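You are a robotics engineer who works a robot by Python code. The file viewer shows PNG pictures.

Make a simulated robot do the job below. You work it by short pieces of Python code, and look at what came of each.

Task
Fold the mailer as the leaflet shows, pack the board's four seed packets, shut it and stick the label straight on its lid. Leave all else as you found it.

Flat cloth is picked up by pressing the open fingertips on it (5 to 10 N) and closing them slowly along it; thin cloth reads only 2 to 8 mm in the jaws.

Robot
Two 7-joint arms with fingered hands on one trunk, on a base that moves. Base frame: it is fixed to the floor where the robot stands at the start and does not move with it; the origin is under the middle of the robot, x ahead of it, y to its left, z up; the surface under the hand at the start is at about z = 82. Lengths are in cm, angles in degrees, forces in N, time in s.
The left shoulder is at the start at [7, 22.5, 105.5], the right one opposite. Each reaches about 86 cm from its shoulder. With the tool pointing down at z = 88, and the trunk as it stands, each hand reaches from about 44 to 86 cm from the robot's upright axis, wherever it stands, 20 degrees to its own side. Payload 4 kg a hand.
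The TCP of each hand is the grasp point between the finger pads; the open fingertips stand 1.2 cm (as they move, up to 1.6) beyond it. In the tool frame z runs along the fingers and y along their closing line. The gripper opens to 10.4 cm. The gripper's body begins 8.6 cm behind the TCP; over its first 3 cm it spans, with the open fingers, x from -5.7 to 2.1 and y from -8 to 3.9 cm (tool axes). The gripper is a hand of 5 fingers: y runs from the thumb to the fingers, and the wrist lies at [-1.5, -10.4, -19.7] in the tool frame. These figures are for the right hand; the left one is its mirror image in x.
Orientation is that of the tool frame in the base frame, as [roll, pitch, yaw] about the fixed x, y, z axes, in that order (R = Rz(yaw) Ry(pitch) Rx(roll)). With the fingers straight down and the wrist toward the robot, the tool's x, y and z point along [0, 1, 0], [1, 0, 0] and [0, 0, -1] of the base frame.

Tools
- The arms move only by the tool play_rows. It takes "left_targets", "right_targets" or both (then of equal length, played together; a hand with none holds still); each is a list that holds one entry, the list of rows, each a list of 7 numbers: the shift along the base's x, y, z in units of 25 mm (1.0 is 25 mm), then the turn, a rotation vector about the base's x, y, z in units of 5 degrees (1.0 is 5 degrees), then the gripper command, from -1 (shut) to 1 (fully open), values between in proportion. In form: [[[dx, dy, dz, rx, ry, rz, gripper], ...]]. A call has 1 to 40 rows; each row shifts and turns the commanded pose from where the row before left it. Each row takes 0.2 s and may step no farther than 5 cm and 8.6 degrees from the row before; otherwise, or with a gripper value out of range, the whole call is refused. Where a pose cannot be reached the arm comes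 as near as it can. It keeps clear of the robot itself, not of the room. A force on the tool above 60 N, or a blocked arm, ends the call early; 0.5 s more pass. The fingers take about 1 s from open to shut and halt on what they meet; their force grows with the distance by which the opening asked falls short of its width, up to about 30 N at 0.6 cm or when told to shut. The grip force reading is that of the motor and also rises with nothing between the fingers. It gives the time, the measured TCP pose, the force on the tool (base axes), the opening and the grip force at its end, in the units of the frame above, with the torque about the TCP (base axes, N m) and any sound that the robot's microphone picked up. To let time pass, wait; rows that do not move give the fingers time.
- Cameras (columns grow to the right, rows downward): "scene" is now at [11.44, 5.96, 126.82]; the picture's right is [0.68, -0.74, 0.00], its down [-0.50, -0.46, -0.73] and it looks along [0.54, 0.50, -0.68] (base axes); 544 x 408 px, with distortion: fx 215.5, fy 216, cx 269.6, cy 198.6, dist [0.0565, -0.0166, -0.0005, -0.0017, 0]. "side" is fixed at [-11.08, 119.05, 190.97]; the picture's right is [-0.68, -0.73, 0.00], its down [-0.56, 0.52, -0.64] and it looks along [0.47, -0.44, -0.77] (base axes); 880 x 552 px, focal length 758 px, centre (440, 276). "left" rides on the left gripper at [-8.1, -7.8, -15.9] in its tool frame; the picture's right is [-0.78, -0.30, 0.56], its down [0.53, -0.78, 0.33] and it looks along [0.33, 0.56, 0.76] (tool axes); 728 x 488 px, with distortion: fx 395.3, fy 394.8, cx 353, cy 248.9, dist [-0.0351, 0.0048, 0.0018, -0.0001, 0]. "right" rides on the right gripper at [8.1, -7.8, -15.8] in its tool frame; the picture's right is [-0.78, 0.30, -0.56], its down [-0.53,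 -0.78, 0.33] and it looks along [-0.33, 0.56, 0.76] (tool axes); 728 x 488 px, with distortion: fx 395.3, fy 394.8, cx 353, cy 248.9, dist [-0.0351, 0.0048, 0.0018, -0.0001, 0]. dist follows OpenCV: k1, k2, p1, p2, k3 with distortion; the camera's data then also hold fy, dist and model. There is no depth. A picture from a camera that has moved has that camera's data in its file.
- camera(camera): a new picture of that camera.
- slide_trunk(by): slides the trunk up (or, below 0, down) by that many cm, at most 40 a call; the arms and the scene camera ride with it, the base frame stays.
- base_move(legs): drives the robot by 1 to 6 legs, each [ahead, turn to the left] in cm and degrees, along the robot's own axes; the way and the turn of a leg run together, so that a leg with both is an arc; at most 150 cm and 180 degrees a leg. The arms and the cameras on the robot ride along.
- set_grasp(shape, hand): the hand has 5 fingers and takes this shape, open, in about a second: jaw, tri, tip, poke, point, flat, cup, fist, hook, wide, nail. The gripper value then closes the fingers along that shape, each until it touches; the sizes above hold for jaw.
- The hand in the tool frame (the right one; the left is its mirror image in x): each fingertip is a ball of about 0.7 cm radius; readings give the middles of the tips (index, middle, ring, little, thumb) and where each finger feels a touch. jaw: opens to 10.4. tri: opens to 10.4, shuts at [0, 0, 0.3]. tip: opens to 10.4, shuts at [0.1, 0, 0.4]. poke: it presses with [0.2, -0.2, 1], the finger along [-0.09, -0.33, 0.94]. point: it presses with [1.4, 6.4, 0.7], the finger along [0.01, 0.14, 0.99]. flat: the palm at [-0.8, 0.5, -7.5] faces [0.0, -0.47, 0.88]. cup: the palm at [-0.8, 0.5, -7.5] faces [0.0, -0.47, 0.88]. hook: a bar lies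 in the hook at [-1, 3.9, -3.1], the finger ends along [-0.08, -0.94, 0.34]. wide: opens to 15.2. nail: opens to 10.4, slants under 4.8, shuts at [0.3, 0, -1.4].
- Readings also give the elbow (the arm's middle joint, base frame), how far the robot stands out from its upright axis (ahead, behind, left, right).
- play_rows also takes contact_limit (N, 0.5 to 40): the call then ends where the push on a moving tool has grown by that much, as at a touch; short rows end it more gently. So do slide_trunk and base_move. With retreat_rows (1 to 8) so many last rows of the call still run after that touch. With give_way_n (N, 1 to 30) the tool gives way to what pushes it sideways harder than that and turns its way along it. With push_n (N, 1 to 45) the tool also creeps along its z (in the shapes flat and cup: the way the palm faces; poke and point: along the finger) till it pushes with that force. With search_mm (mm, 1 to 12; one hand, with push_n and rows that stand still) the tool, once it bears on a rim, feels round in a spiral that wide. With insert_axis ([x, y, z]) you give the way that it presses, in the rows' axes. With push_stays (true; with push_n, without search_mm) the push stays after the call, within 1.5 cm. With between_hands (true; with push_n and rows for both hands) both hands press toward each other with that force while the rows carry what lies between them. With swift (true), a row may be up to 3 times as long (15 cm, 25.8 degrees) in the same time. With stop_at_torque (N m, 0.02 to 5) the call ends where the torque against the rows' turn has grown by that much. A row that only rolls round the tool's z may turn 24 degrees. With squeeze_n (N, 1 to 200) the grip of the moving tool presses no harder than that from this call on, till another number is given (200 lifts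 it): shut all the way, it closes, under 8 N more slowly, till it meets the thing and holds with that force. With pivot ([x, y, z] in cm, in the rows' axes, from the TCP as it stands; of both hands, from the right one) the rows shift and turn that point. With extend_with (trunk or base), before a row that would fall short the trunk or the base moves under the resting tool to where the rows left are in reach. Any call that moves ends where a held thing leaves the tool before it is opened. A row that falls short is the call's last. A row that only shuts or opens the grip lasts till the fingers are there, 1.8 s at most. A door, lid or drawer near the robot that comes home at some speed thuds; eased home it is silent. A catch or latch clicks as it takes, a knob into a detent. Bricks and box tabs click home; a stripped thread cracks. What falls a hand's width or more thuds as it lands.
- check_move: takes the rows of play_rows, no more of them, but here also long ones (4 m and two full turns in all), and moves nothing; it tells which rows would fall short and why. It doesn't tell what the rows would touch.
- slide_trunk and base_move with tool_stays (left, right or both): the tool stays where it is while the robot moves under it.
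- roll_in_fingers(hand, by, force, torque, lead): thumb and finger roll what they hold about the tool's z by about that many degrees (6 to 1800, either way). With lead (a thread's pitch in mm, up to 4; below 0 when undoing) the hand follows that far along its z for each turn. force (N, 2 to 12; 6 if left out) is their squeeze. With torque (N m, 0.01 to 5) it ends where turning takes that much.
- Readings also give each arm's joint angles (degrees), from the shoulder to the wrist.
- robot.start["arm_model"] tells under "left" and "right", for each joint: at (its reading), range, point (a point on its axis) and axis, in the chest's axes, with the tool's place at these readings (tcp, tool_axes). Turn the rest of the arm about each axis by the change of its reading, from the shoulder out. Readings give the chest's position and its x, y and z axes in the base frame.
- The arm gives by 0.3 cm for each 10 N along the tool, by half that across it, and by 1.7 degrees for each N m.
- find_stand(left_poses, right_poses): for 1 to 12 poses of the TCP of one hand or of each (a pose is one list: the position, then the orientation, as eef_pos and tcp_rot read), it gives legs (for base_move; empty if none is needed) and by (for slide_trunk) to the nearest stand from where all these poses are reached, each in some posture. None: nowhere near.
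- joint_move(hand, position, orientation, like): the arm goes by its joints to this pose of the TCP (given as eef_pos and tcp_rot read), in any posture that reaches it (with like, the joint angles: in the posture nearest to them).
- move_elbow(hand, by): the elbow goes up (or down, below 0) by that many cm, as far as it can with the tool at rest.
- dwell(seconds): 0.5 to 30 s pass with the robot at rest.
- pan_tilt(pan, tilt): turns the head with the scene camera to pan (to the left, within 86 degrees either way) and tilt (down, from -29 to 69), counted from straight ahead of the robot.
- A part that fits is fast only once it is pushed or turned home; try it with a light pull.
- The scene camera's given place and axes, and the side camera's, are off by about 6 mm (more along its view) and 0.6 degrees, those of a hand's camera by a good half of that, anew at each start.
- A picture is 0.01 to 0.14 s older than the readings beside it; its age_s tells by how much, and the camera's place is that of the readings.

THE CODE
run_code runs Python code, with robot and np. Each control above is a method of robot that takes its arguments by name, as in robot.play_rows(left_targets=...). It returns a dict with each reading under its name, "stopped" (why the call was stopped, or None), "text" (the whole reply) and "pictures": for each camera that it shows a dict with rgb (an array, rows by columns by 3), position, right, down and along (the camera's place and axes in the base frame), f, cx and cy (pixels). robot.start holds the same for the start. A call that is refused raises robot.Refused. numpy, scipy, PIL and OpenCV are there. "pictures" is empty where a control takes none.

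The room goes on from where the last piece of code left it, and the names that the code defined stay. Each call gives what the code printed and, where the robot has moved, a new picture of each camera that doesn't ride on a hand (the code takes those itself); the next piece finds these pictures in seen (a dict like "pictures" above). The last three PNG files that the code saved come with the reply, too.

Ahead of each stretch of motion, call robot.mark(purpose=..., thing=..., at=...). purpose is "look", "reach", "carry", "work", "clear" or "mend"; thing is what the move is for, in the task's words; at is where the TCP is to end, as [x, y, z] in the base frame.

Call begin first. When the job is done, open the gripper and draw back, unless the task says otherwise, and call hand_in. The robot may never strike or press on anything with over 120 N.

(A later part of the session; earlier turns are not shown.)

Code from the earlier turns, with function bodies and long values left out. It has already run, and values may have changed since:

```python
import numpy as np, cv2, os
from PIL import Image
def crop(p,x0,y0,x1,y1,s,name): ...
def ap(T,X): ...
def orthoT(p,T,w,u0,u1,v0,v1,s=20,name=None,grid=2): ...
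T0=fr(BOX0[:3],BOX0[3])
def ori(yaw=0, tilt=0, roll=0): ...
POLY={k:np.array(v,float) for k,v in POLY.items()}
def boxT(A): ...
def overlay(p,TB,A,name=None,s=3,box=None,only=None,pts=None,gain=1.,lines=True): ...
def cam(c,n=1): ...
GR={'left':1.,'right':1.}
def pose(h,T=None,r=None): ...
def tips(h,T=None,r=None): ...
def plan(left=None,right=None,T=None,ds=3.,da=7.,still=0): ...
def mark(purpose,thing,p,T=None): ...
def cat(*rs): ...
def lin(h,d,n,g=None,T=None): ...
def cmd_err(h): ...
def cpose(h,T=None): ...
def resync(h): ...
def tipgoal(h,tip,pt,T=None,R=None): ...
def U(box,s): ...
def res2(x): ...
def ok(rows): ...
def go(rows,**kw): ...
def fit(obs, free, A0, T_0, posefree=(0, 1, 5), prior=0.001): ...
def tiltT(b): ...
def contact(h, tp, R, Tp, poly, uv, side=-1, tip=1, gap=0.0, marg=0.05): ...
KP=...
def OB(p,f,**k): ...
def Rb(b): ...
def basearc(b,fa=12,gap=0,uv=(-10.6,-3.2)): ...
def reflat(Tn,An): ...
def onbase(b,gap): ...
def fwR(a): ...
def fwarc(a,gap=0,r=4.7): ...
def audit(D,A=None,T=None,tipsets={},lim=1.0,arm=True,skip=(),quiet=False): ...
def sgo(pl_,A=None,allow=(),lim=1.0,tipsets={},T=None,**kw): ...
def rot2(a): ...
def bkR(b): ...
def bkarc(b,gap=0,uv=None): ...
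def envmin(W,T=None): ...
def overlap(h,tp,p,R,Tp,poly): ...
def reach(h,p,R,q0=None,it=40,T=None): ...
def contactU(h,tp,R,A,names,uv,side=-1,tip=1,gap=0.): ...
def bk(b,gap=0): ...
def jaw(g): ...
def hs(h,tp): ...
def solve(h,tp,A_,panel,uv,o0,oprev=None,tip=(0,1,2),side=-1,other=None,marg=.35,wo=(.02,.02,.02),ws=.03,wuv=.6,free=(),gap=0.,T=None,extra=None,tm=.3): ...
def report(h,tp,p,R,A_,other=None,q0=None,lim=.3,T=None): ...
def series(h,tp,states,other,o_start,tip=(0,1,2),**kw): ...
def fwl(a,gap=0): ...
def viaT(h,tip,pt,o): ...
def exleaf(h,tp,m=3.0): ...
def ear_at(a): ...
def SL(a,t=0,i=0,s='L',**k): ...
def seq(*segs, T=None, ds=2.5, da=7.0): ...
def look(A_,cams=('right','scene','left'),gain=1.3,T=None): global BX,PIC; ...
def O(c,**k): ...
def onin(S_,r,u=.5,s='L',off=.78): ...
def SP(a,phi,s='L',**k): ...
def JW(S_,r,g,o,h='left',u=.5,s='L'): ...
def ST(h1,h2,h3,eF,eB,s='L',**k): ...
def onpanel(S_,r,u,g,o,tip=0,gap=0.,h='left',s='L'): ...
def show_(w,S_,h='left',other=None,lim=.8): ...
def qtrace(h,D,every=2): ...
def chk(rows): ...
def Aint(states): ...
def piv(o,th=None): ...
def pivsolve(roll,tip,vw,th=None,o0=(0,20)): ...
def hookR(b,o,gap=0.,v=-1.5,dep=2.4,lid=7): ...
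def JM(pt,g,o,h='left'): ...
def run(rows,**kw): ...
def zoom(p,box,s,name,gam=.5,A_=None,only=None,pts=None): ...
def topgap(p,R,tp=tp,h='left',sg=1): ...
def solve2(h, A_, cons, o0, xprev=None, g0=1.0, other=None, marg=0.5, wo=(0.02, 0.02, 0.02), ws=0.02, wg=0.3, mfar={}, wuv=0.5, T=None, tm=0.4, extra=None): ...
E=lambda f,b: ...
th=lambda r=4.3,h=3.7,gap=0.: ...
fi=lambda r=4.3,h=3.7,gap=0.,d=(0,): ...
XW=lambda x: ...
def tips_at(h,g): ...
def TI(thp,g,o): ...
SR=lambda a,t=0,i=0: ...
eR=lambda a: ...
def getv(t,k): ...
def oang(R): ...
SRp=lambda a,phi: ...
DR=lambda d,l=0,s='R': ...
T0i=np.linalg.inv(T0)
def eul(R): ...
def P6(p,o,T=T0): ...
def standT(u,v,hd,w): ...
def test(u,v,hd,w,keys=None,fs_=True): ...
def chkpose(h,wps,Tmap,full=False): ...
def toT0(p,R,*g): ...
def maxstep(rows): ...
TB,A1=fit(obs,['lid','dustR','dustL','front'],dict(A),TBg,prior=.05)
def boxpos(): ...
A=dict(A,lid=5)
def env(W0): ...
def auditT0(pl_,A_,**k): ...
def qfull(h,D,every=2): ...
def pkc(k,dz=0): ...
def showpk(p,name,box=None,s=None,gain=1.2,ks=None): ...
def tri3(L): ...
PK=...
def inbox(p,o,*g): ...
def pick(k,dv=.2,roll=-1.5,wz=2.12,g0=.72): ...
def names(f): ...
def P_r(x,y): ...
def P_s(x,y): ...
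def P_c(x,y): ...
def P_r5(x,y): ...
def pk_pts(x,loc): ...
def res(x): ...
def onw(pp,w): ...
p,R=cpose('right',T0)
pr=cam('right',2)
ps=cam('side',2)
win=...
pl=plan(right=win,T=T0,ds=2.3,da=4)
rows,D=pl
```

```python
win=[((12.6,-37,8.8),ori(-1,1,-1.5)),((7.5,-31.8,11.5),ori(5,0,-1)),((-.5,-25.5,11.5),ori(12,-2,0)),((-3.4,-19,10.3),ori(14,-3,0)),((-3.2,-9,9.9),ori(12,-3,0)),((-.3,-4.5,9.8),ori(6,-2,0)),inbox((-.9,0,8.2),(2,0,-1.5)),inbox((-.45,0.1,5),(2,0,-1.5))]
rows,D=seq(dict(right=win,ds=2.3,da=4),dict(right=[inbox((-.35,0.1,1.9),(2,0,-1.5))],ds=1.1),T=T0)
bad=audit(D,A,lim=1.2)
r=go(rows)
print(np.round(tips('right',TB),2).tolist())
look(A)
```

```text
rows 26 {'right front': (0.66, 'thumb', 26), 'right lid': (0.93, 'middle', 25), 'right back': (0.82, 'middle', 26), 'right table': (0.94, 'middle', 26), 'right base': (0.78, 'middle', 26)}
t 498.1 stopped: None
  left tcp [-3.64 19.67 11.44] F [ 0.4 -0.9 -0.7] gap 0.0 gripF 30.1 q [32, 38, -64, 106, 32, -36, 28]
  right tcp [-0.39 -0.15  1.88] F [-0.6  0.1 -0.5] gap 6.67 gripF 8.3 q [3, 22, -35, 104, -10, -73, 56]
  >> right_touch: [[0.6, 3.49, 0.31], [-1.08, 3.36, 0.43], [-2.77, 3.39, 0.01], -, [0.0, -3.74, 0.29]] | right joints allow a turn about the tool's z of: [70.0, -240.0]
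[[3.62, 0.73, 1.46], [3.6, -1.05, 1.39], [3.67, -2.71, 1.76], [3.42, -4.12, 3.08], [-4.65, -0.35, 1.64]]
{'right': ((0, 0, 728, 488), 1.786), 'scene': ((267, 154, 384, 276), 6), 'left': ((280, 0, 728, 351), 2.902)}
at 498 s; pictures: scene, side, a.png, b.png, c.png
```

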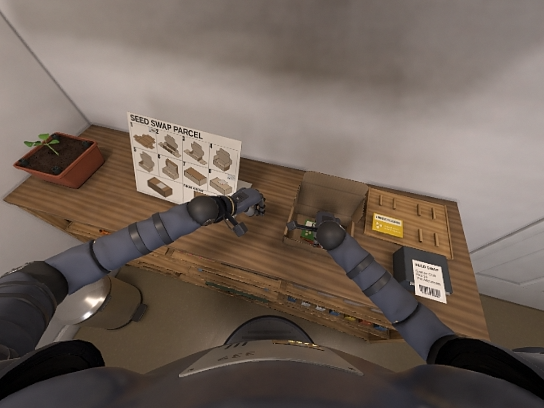

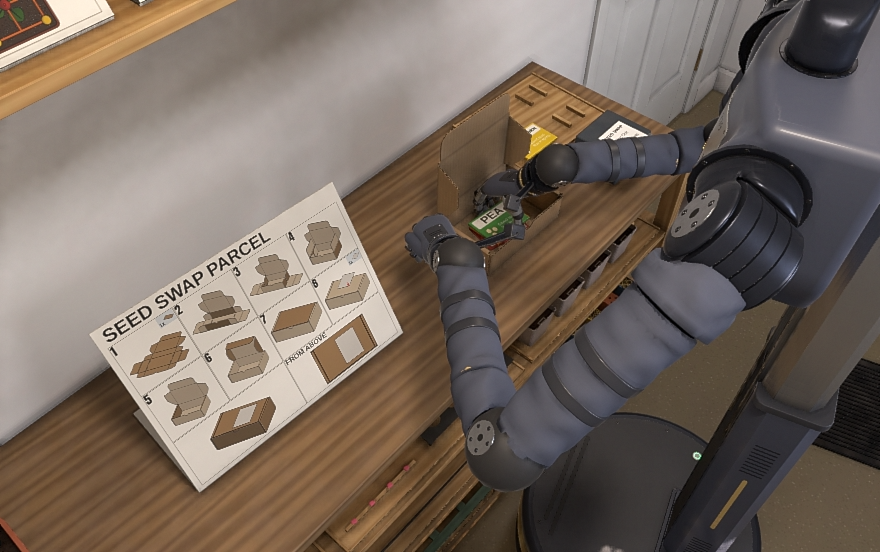

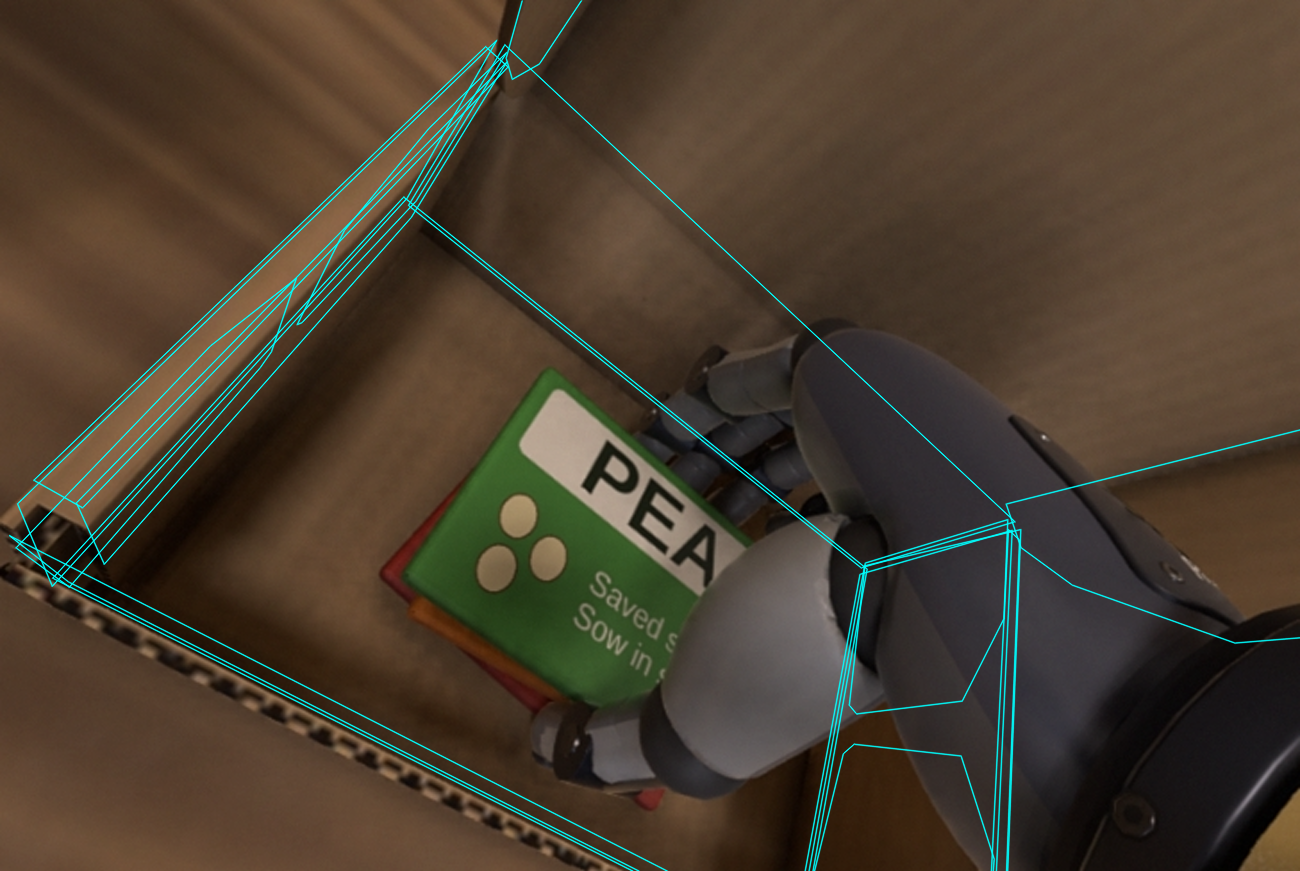

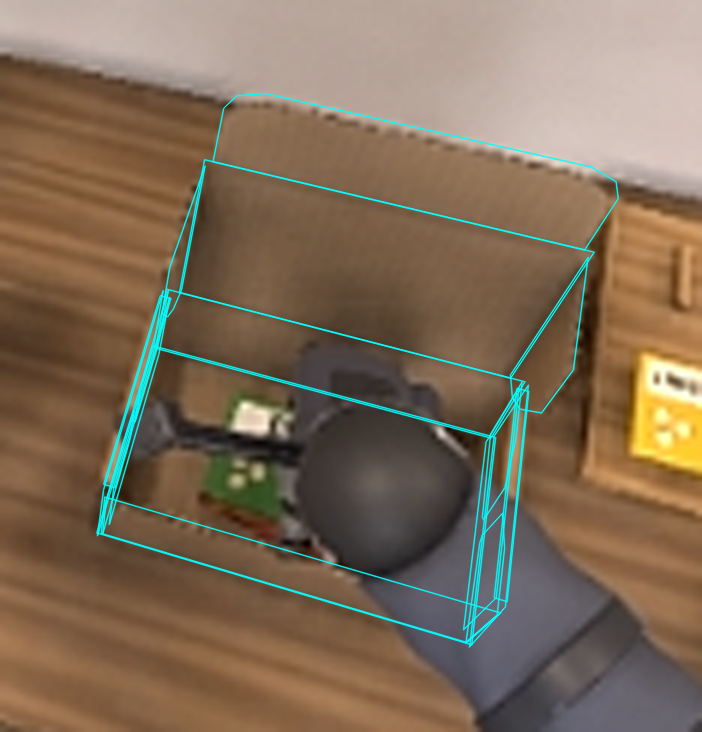

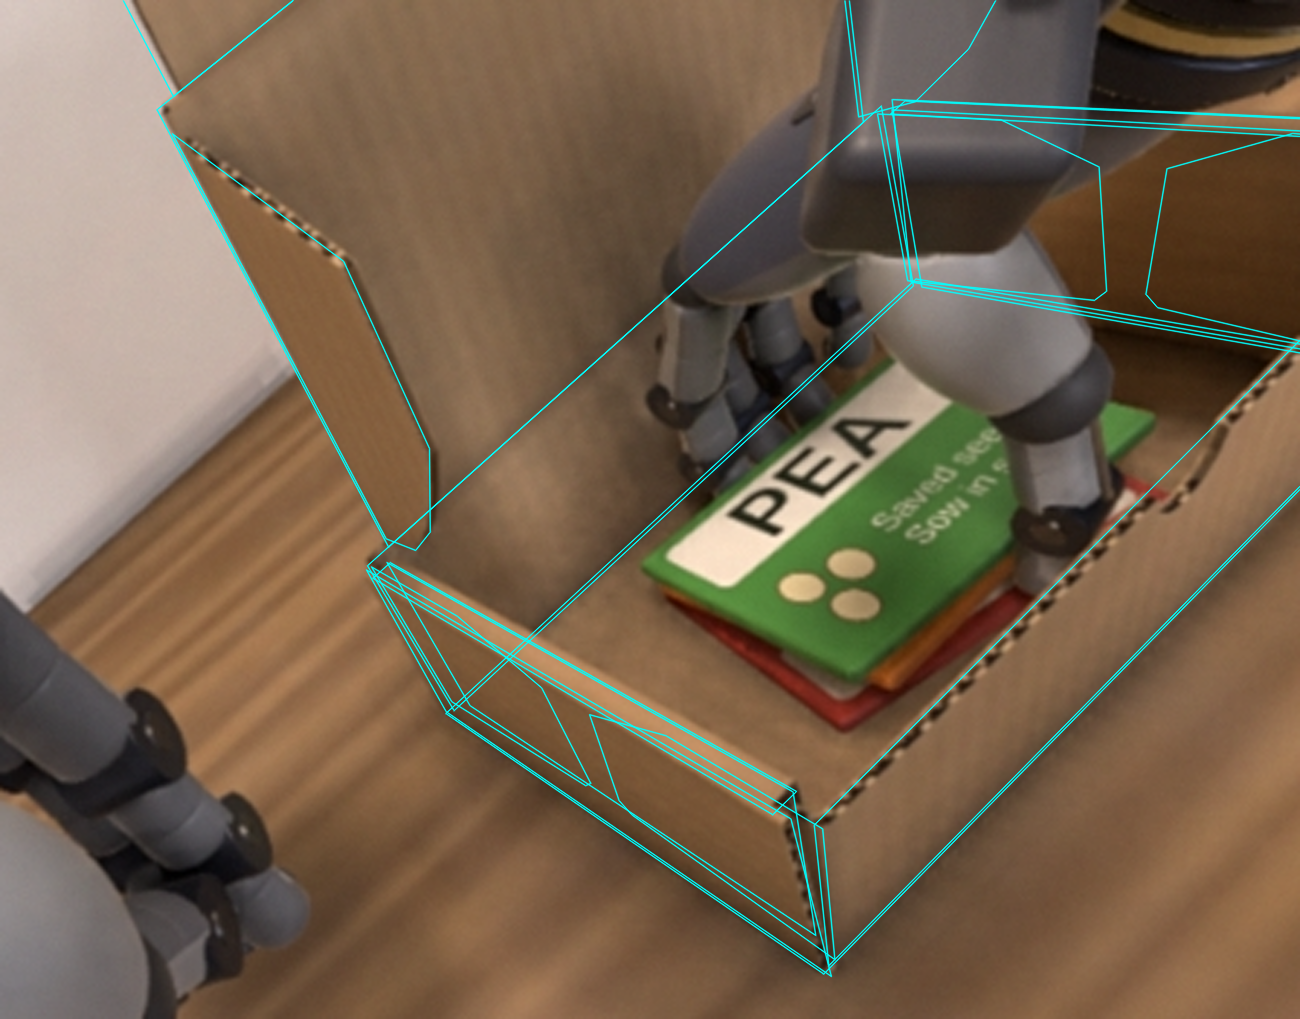

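```python
c,y=PK['CORN']; Rg=ori(y,1.2,-1.5); pg=np.array([c[0]-.03,c[1]+.15,2.06])
up=[inbox((-.45,0.1,5),(2,0,-1.5)),inbox((-.9,0,8.4),(2,0,-1.5))]
wo=[((-.3,-4.5,9.8),ori(6,-2,0)),((-3.2,-9,9.9),ori(12,-3,0)),((-3.4,-18,10.2),ori(14,-3,0)),((0.5,-24,10.8),ori(11,-2,0),.8),((8.5,-25.4,10),ori(3,0,-1)),((13.2,-25.6,6.8),ori(-2,1,-1.5)),(pg+np.array([0,0,2.0]),Rg)]
GRs=GR['right']; GR['right']=.62
rows,D=seq(dict(right=up,ds=2.4),dict(right=wo,ds=3.4,da=5),dict(right=[(pg,Rg)],ds=1.0),T=T0)
bad=audit(D,A,lim=1.2,tipsets={'right':jaw(.62)}); print(chk(rows)); print(qtrace('right',D,3))
GR['right']=GRs
print([round(x[6],2) for x in rows['right_targets'][0]])
```

```text
rows 18 {'right table': (0.99, 'middle', 0), 'right base': (0.83, 'middle', 0), 'right front': (0.28, 'thumb', 0), 'right back': (0.36, 'middle', 0), 'right lid': (0.51, 'middle', 1), 'right board': (-0.08, 'thumb', 18), 'right pkCORN': (0.6, 'index', 18)}
every row is in reach
[[3, -36, -12, -73, 57], [5, -34, -9, -84, 54], [-9, -28, 4, -76, 50], [-26, -13, 15, -57, 56], [-23, -10, 22, -49, 58], [-1, -21, 21, -53, 52], [2, -24, 16, -48, 52]]
[0.62, 0.62, 0.62, 0.62, 0.62, 0.62, 0.62, 0.62, 0.64, 0.72, 0.8, 0.8, 0.8, 0.8, 0.8, 0.8, 0.8, 0.8]
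at 498 s; pictures: scene, side
```

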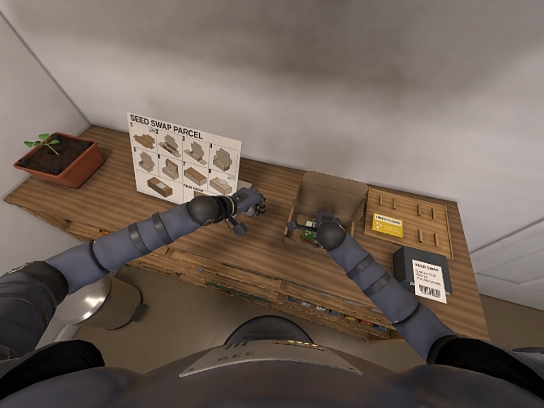

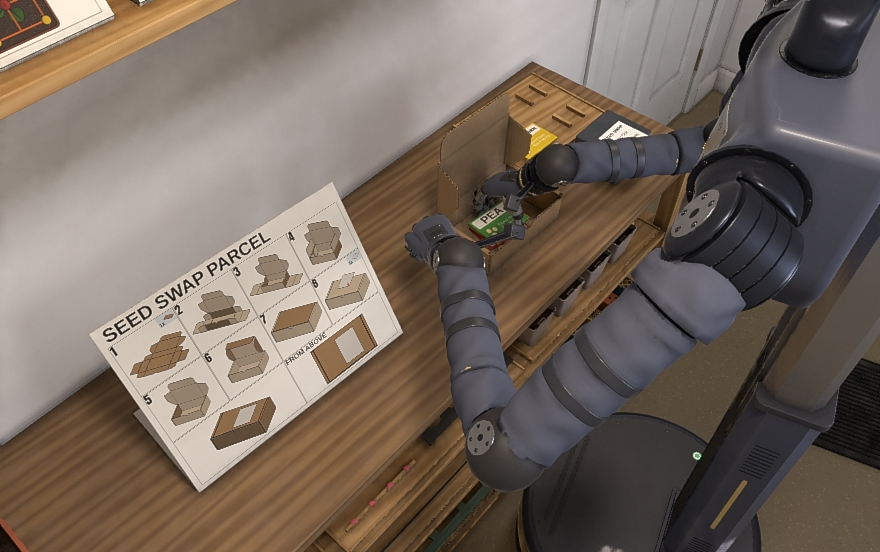

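```python
mark('clear','seed packets SQUASH and PEA',(-.9,0,8.4))
r=run(lin('right',(0,0,0),1,g=.6))
rows,D=seq(dict(right=up,ds=2.4),T=T0)
r=go(rows)
look(A,cams=('right',))
mark('reach','seed packet SWEETCORN',pg,T0)
rows,D=seq(dict(right=wo,ds=3.4,da=5),dict(right=[(pg,Rg)],ds=1.0),T=T0)
if r['stopped'] is None and abs(r['right_finger_gap']-8.3)<.8:
    r=go(rows)
    print(np.round(pose('right',T0)[0],2),np.round(tips('right',T0),2).tolist())
    pr=cam('right',2)
    orthoT(pr,T0,1.9,6,22,-34,-16,s=50,name='b.png',grid=1)
```

```text
t 499.3 stopped: None
  left tcp [-3.64 19.67 11.44] F [-0.4 -0.1  0.1] gap 0.0 gripF 30.0 q [32, 38, -64, 106, 32, -36, 28]
  right tcp [-0.38 -0.14  1.87] F [0.4 0.5 0.1] gap 8.33 gripF 0.1 q [3, 22, -35, 104, -10, -73, 56]
  >> left_mean force: [-0.26, 0.19, -0.1] | right_mean force: [0.36, 0.03, -0.36] | right joints allow a turn about the tool's z of: [70.0, -240.0]
t 500.3 stopped: None
  left tcp [-3.66 19.67 11.44] F [ 0.5 -0.9  0.4] gap 0.0 gripF 30.2 q [32, 38, -64, 106, 32, -36, 28]
  right tcp [-1.08 -0.06  8.58] F [ 0.2  0.6 -0.1] gap 8.33 gripF 0.0 q [5, 24, -34, 116, -7, -84, 53]
  >> right joints allow a turn about the tool's z of: [70.0, -250.0]
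{'right': ((25, 0, 728, 488), 1.849)}
t 503.7 stopped: None
  left tcp [-3.64 19.66 11.43] F [ 0.1 -0.1 -0.3] gap 0.0 gripF 29.8 q [32, 38, -64, 106, 32, -36, 28]
  right tcp [ 10.34 -23.11   2.15] F [ 0.1  0.2 -0.1] gap 9.27 gripF 0.0 q [0, 47, -19, 92, 18, -49, 46]
  >> right joints allow a turn about the tool's z of: [170.0, -30.0]
[ 14.05 -25.66   2.15] [[19.43, -25.22, 1.79], [19.33, -26.99, 1.78], [19.35, -28.72, 2.25], [19.16, -30.09, 3.97], [8.65, -25.41, 1.87]]
at 504 s; pictures: scene, side, a.png, b.png
```

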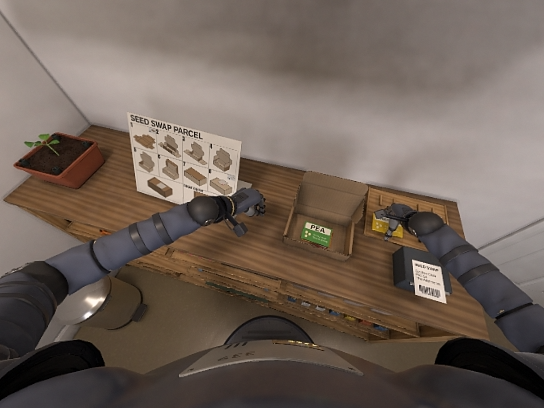

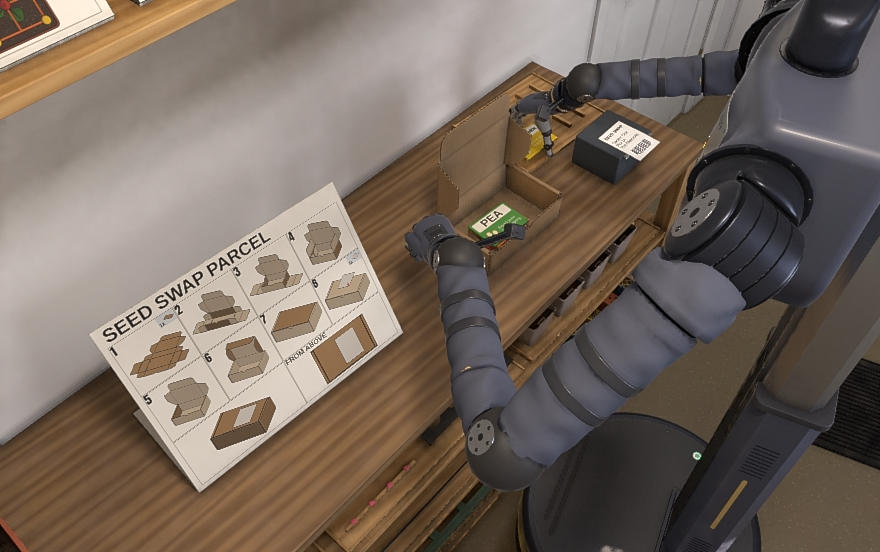

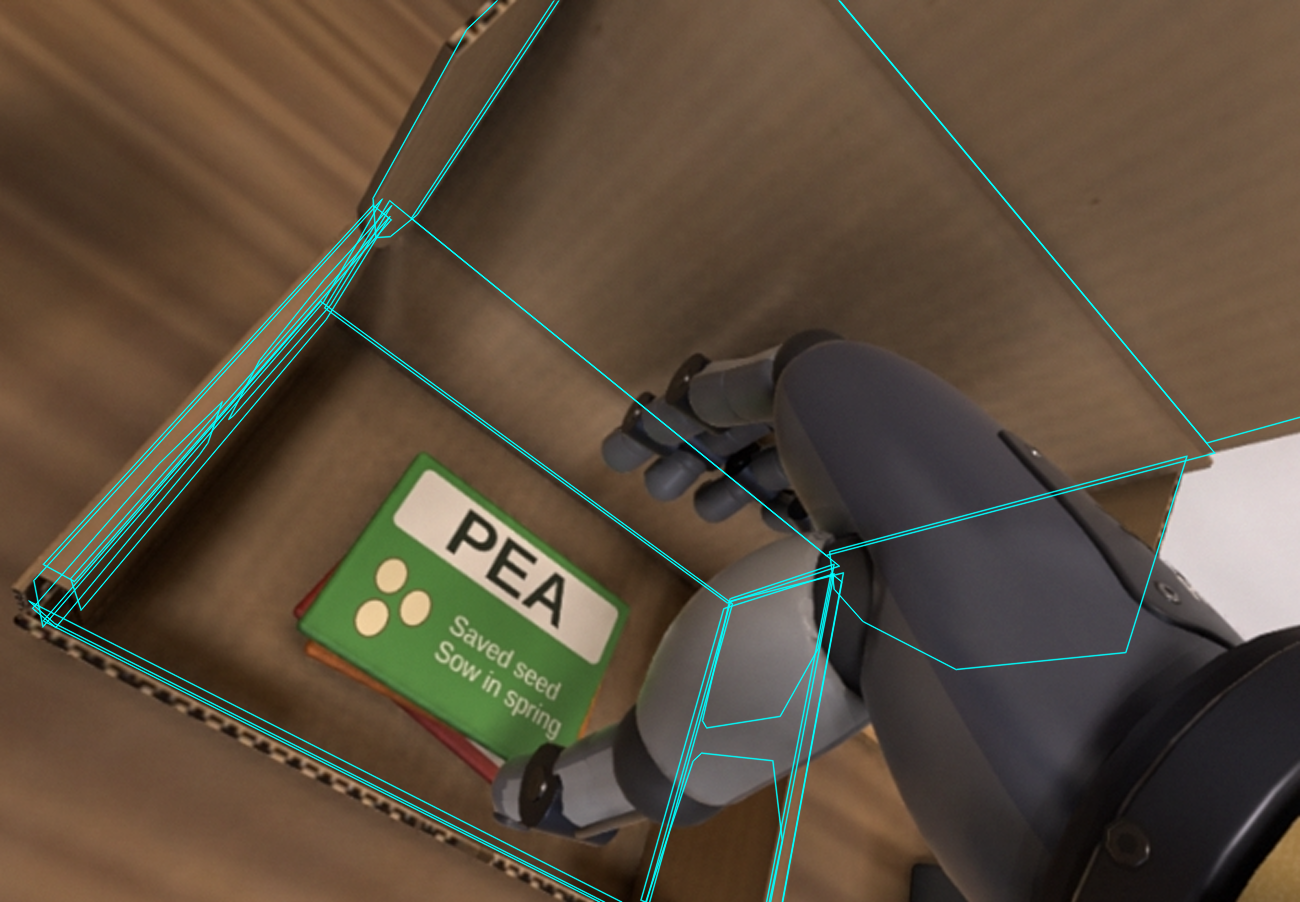

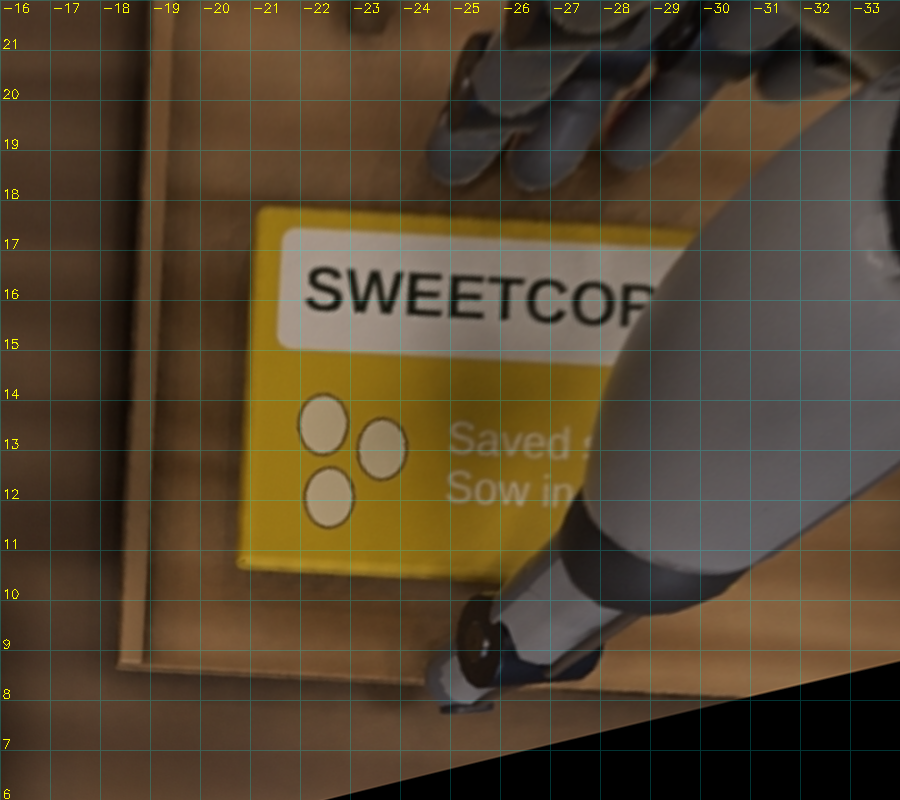

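```python
rows=cat(lin('right',(0,0,-.1),1,g=.6),lin('right',(0,0,0),1,g=.45))
r=run(rows)
r=run(lin('right',(0,0,0),4,g=-1),squeeze_n=8)
print(np.round(tips('right',T0),2).tolist())
if 6.0<r['right_finger_gap']<7.5 and r['right_touch'][4] is not None:
    p,R=cpose('right',T0)
    mark('carry','seed packet SWEETCORN',(-.35,.1,2.75))
    rows,D=plan(right=[(p+np.array([0,0,1.0]),R),(p+np.array([-.4,0,3.4]),R)],T=T0,ds=1.2)
    r=go(rows)
pr=cam('right',2)
Image.fromarray(pr['rgb']).save('a.png')
```

```text
t 505.0 stopped: None
  left tcp [-3.65 19.66 11.44] F [-0.5 -0.4  0.1] gap 0.0 gripF 29.8 q [32, 38, -64, 106, 32, -36, 28]
  right tcp [ 10.34 -23.14   2.08] F [0.5 0.2 0.7] gap 7.37 gripF 0.1 q [0, 47, -19, 92, 18, -49, 46]
  >> right joints allow a turn about the tool's z of: [170.0, -30.0]
t 506.3 stopped: None
  left tcp [-3.65 19.66 11.44] F [ 0.   0.  -0.4] gap 0.0 gripF 30.2 q [32, 38, -64, 106, 32, -36, 28]
  right tcp [ 10.34 -23.15   2.08] F [0.  0.6 1. ] gap 6.75 gripF 7.7 q [0, 47, -19, 92, 18, -49, 46]
  >> left_mean force: [-0.11, -0.15, -0.1] | right_mean force: [-0.01, -0.06, 0.14] | right_touch: [[0.54, 3.56, 0.39], [-1.06, 3.5, 0.42], [-2.69, 3.55, 0.02], -, [0.05, -3.54, 0.3]] | right joints allow a turn about the tool's z of: [170.0, -30.0]
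[[18.15, -25.32, 1.66], [18.05, -27.02, 1.65], [17.9, -28.56, 2.15], [17.63, -29.98, 3.38], [9.92, -25.45, 1.76]]
t 507.3 stopped: None
  left tcp [-3.65 19.66 11.45] F [0.  0.4 0.2] gap 0.0 gripF 30.5 q [32, 38, -64, 106, 32, -36, 28]
  right tcp [  9.95 -23.05   5.48] F [ 0.3 -0.3 -0.3] gap 6.75 gripF 8.4 q [-1, 50, -17, 98, 20, -53, 47]
  >> right_touch: [[0.64, 3.57, 0.45], [-1.15, 3.59, 0.4], [-2.73, 3.43, 0.06], -, [0.06, -3.63, 0.22]] | right joints allow a turn about the tool's z of: [190.0, -190.0]
at 507 s; pictures: scene, side, a.png
```

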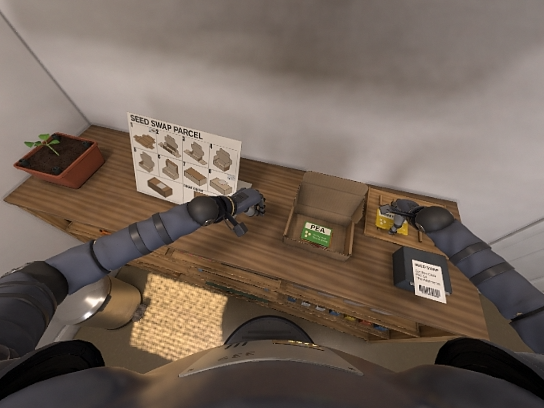

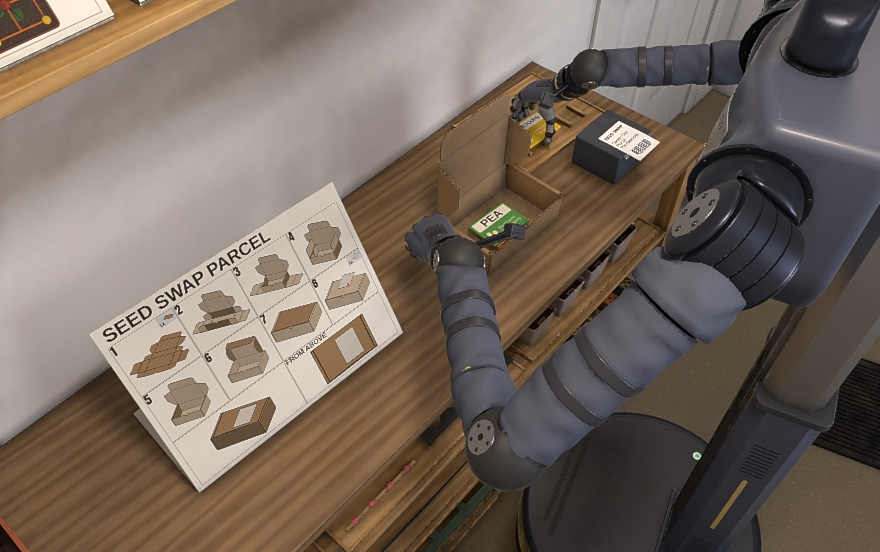

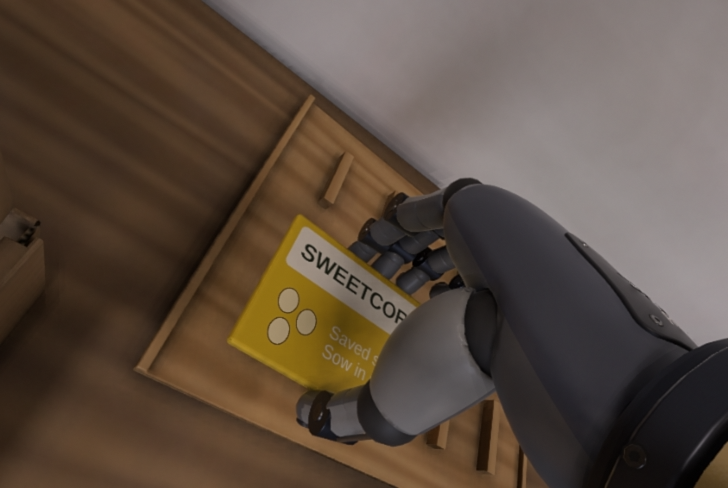

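```python
PK.pop('CORN',None)
win=[((12.3,-25.5,8.6),ori(-1,1,-1.5)),((8,-25.2,10.7),ori(4,0,-1)),((0.5,-24,11),ori(11,-2,0)),((-3.4,-18,10.3),ori(14,-3,0)),((-3.2,-9,9.9),ori(12,-3,0)),((-.3,-4.5,9.8),ori(6,-2,0)),inbox((-.9,0,8.2),(0,0,-1.5)),inbox((-.5,0.1,5.2),(0,0,-1.5))]
rows,D=seq(dict(right=win,ds=2.8,da=4.5),dict(right=[inbox((-.4,0.1,2.8),(0,0,-1.5))],ds=1.2),T=T0)
bad=audit(D,A,lim=1.2)
assert all(b[0]>.3 for b in bad.values()) if isinstance(bad,dict) else True
r=go(rows)
print(np.round(tips('right',TB),2).tolist())
look(A,cams=('left','right'))
```

```text
rows 20 {'right front': (0.72, 'thumb', 20), 'right lid': (0.96, 'middle', 20), 'right back': (0.94, 'middle', 20)}
t 511.7 stopped: None
  left tcp [-3.65 19.66 11.44] F [-0.3  0.   0.4] gap 0.0 gripF 30.2 q [32, 38, -64, 106, 32, -36, 28]
  right tcp [-0.5   0.05  2.91] F [ 0.4 -0.5 -0.2] gap 6.8 gripF 7.5 q [4, 22, -35, 106, -11, -75, 57]
  >> right_touch: [[0.57, 3.56, 0.42], [-1.04, 3.49, 0.35], [-2.85, 3.44, 0.0], -, [0.01, -3.61, 0.31]] | right joints allow a turn about the tool's z of: [70.0, -240.0]
[[3.56, 0.68, 2.41], [3.6, -0.84, 2.44], [3.59, -2.69, 2.93], [3.35, -4.0, 4.13], [-4.75, 0.06, 2.65]]
{'left': ((280, 0, 728, 351), 2.902), 'right': ((0, 0, 728, 488), 1.786)}
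at 512 s; pictures: scene, side, a.png, b.png
```

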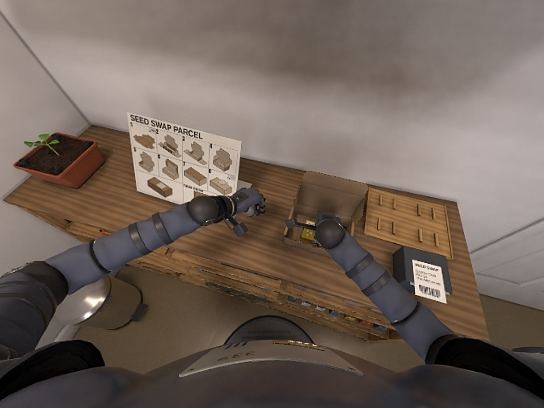

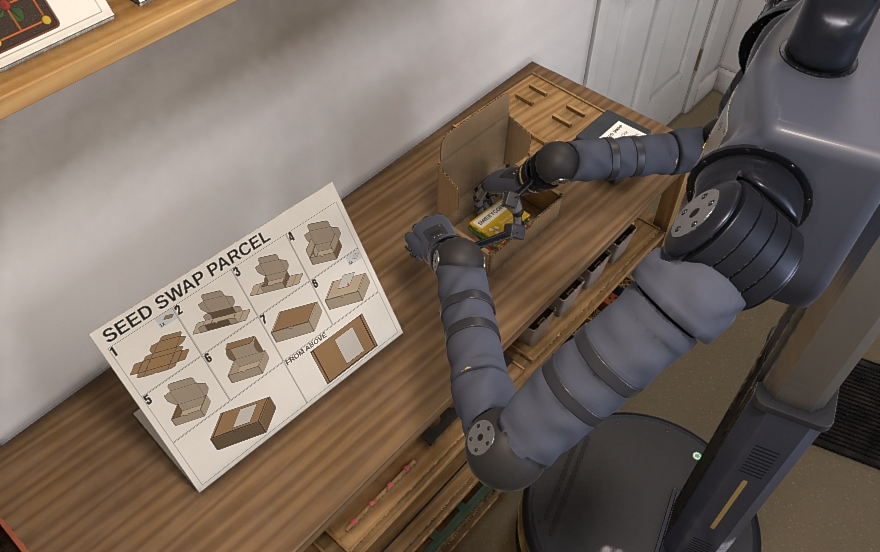

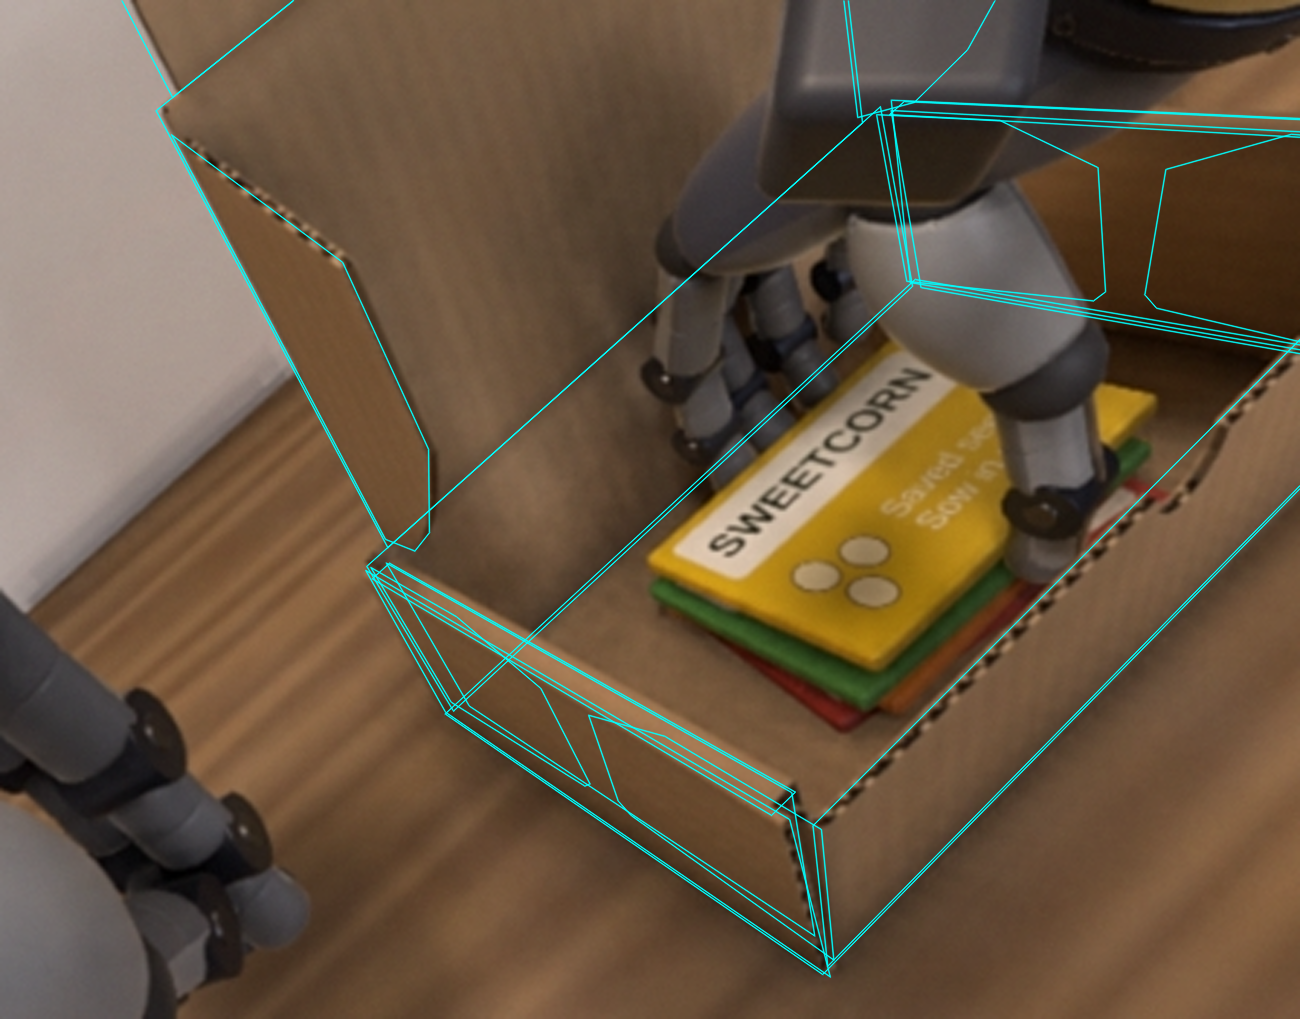

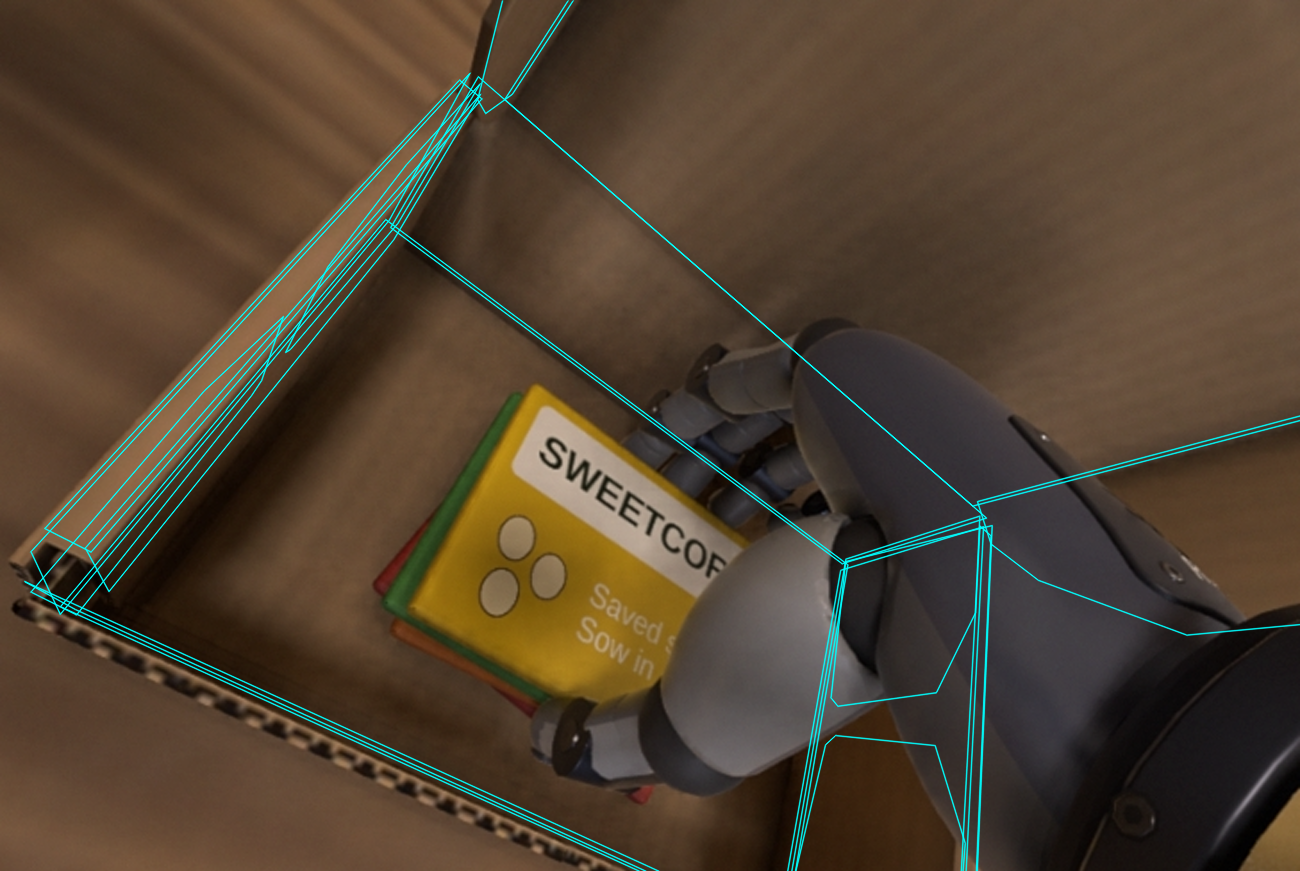

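```python
for k in ['lid','dustL','dustR','tuck','front','back','innerL','topL']:
    if k in POLY: print(k,np.round(np.array(POLY[k]),2).tolist())
print(list(POLY.keys()))
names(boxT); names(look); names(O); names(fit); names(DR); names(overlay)
print(KP)
for lid in (5,15,25,35,65,94):
    A_=dict(A,lid=lid); M=boxT(A_)
    print(lid, np.round(ap(M['dustL'],np.c_[np.array(POLY['dustL'])[:,:2],np.zeros(len(POLY['dustL']))]),2).tolist())
```

```text
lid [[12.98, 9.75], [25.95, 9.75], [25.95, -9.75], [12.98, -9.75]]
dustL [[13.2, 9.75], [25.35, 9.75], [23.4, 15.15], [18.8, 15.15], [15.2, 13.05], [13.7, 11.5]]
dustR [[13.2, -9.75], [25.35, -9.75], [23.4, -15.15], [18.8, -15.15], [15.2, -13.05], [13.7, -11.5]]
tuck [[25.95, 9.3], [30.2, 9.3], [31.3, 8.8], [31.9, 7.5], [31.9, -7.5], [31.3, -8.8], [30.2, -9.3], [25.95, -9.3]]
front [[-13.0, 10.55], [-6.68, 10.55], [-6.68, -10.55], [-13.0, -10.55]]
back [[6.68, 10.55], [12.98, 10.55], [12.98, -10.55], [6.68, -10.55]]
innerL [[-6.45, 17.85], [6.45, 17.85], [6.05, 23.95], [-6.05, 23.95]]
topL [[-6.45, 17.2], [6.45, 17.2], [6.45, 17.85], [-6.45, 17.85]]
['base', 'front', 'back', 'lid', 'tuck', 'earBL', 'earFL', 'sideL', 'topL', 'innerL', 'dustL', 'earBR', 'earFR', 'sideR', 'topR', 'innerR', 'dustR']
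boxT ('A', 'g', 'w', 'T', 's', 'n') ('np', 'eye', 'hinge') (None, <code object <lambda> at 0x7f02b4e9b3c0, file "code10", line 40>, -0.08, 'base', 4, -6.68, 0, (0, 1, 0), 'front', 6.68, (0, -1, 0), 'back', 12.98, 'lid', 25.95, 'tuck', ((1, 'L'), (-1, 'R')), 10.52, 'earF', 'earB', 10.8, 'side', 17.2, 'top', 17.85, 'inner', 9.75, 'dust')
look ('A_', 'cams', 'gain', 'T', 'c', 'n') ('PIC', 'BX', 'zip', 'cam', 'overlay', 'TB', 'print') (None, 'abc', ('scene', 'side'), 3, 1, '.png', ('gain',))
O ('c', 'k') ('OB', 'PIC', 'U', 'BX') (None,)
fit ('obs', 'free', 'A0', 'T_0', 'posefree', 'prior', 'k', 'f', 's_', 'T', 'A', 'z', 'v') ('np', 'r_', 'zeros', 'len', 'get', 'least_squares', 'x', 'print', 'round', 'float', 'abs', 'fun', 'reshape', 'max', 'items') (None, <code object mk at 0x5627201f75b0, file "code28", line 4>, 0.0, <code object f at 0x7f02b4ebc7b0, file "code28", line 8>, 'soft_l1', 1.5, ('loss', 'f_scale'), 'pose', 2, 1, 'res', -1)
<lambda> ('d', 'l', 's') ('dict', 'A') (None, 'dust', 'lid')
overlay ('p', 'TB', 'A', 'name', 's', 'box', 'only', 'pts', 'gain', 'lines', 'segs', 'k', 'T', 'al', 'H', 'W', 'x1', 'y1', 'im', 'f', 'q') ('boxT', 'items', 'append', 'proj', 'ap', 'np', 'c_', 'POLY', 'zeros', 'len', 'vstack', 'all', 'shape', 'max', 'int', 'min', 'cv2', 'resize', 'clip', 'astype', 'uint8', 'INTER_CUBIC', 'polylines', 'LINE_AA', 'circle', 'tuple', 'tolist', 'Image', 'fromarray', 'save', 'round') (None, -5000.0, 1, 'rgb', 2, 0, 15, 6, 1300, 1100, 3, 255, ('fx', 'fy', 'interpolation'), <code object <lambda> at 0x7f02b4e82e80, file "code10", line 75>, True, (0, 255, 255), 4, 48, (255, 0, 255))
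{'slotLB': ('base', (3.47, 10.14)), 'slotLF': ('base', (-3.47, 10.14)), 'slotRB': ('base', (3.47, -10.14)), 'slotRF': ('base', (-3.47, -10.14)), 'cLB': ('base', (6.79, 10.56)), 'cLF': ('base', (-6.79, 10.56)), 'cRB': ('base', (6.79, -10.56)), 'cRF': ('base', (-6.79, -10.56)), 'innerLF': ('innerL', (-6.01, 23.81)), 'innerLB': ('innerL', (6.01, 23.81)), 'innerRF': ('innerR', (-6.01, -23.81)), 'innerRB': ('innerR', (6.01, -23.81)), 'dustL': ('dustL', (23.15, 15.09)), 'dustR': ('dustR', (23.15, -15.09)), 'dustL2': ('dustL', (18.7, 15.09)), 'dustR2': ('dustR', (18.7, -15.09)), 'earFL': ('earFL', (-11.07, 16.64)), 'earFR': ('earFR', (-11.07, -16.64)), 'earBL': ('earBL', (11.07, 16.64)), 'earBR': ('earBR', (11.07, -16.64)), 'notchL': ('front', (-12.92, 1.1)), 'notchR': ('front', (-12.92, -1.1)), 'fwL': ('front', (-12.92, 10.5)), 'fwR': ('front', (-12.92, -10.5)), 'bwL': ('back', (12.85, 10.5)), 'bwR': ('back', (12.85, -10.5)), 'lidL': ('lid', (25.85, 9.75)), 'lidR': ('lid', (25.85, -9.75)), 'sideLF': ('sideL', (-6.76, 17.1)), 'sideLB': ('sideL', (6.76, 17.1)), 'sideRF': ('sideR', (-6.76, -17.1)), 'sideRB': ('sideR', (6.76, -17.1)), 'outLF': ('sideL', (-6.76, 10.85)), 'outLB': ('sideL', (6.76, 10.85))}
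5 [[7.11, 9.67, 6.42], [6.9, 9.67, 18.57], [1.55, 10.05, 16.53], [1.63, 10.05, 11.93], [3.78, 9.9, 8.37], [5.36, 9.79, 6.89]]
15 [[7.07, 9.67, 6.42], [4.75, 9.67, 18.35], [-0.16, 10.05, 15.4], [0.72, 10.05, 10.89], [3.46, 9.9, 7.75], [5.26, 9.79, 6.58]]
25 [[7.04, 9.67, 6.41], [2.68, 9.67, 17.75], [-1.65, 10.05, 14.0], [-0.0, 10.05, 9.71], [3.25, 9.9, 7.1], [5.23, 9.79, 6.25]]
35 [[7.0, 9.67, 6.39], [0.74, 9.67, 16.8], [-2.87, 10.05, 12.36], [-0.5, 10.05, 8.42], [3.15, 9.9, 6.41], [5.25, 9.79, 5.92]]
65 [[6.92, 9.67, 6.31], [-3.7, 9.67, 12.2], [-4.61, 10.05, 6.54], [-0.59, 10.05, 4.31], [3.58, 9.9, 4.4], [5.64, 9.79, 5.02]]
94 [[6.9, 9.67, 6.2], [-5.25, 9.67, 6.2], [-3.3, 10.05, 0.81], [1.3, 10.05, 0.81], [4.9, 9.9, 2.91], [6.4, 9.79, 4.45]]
at 512 s; pictures: none, as the robot has not moved
```

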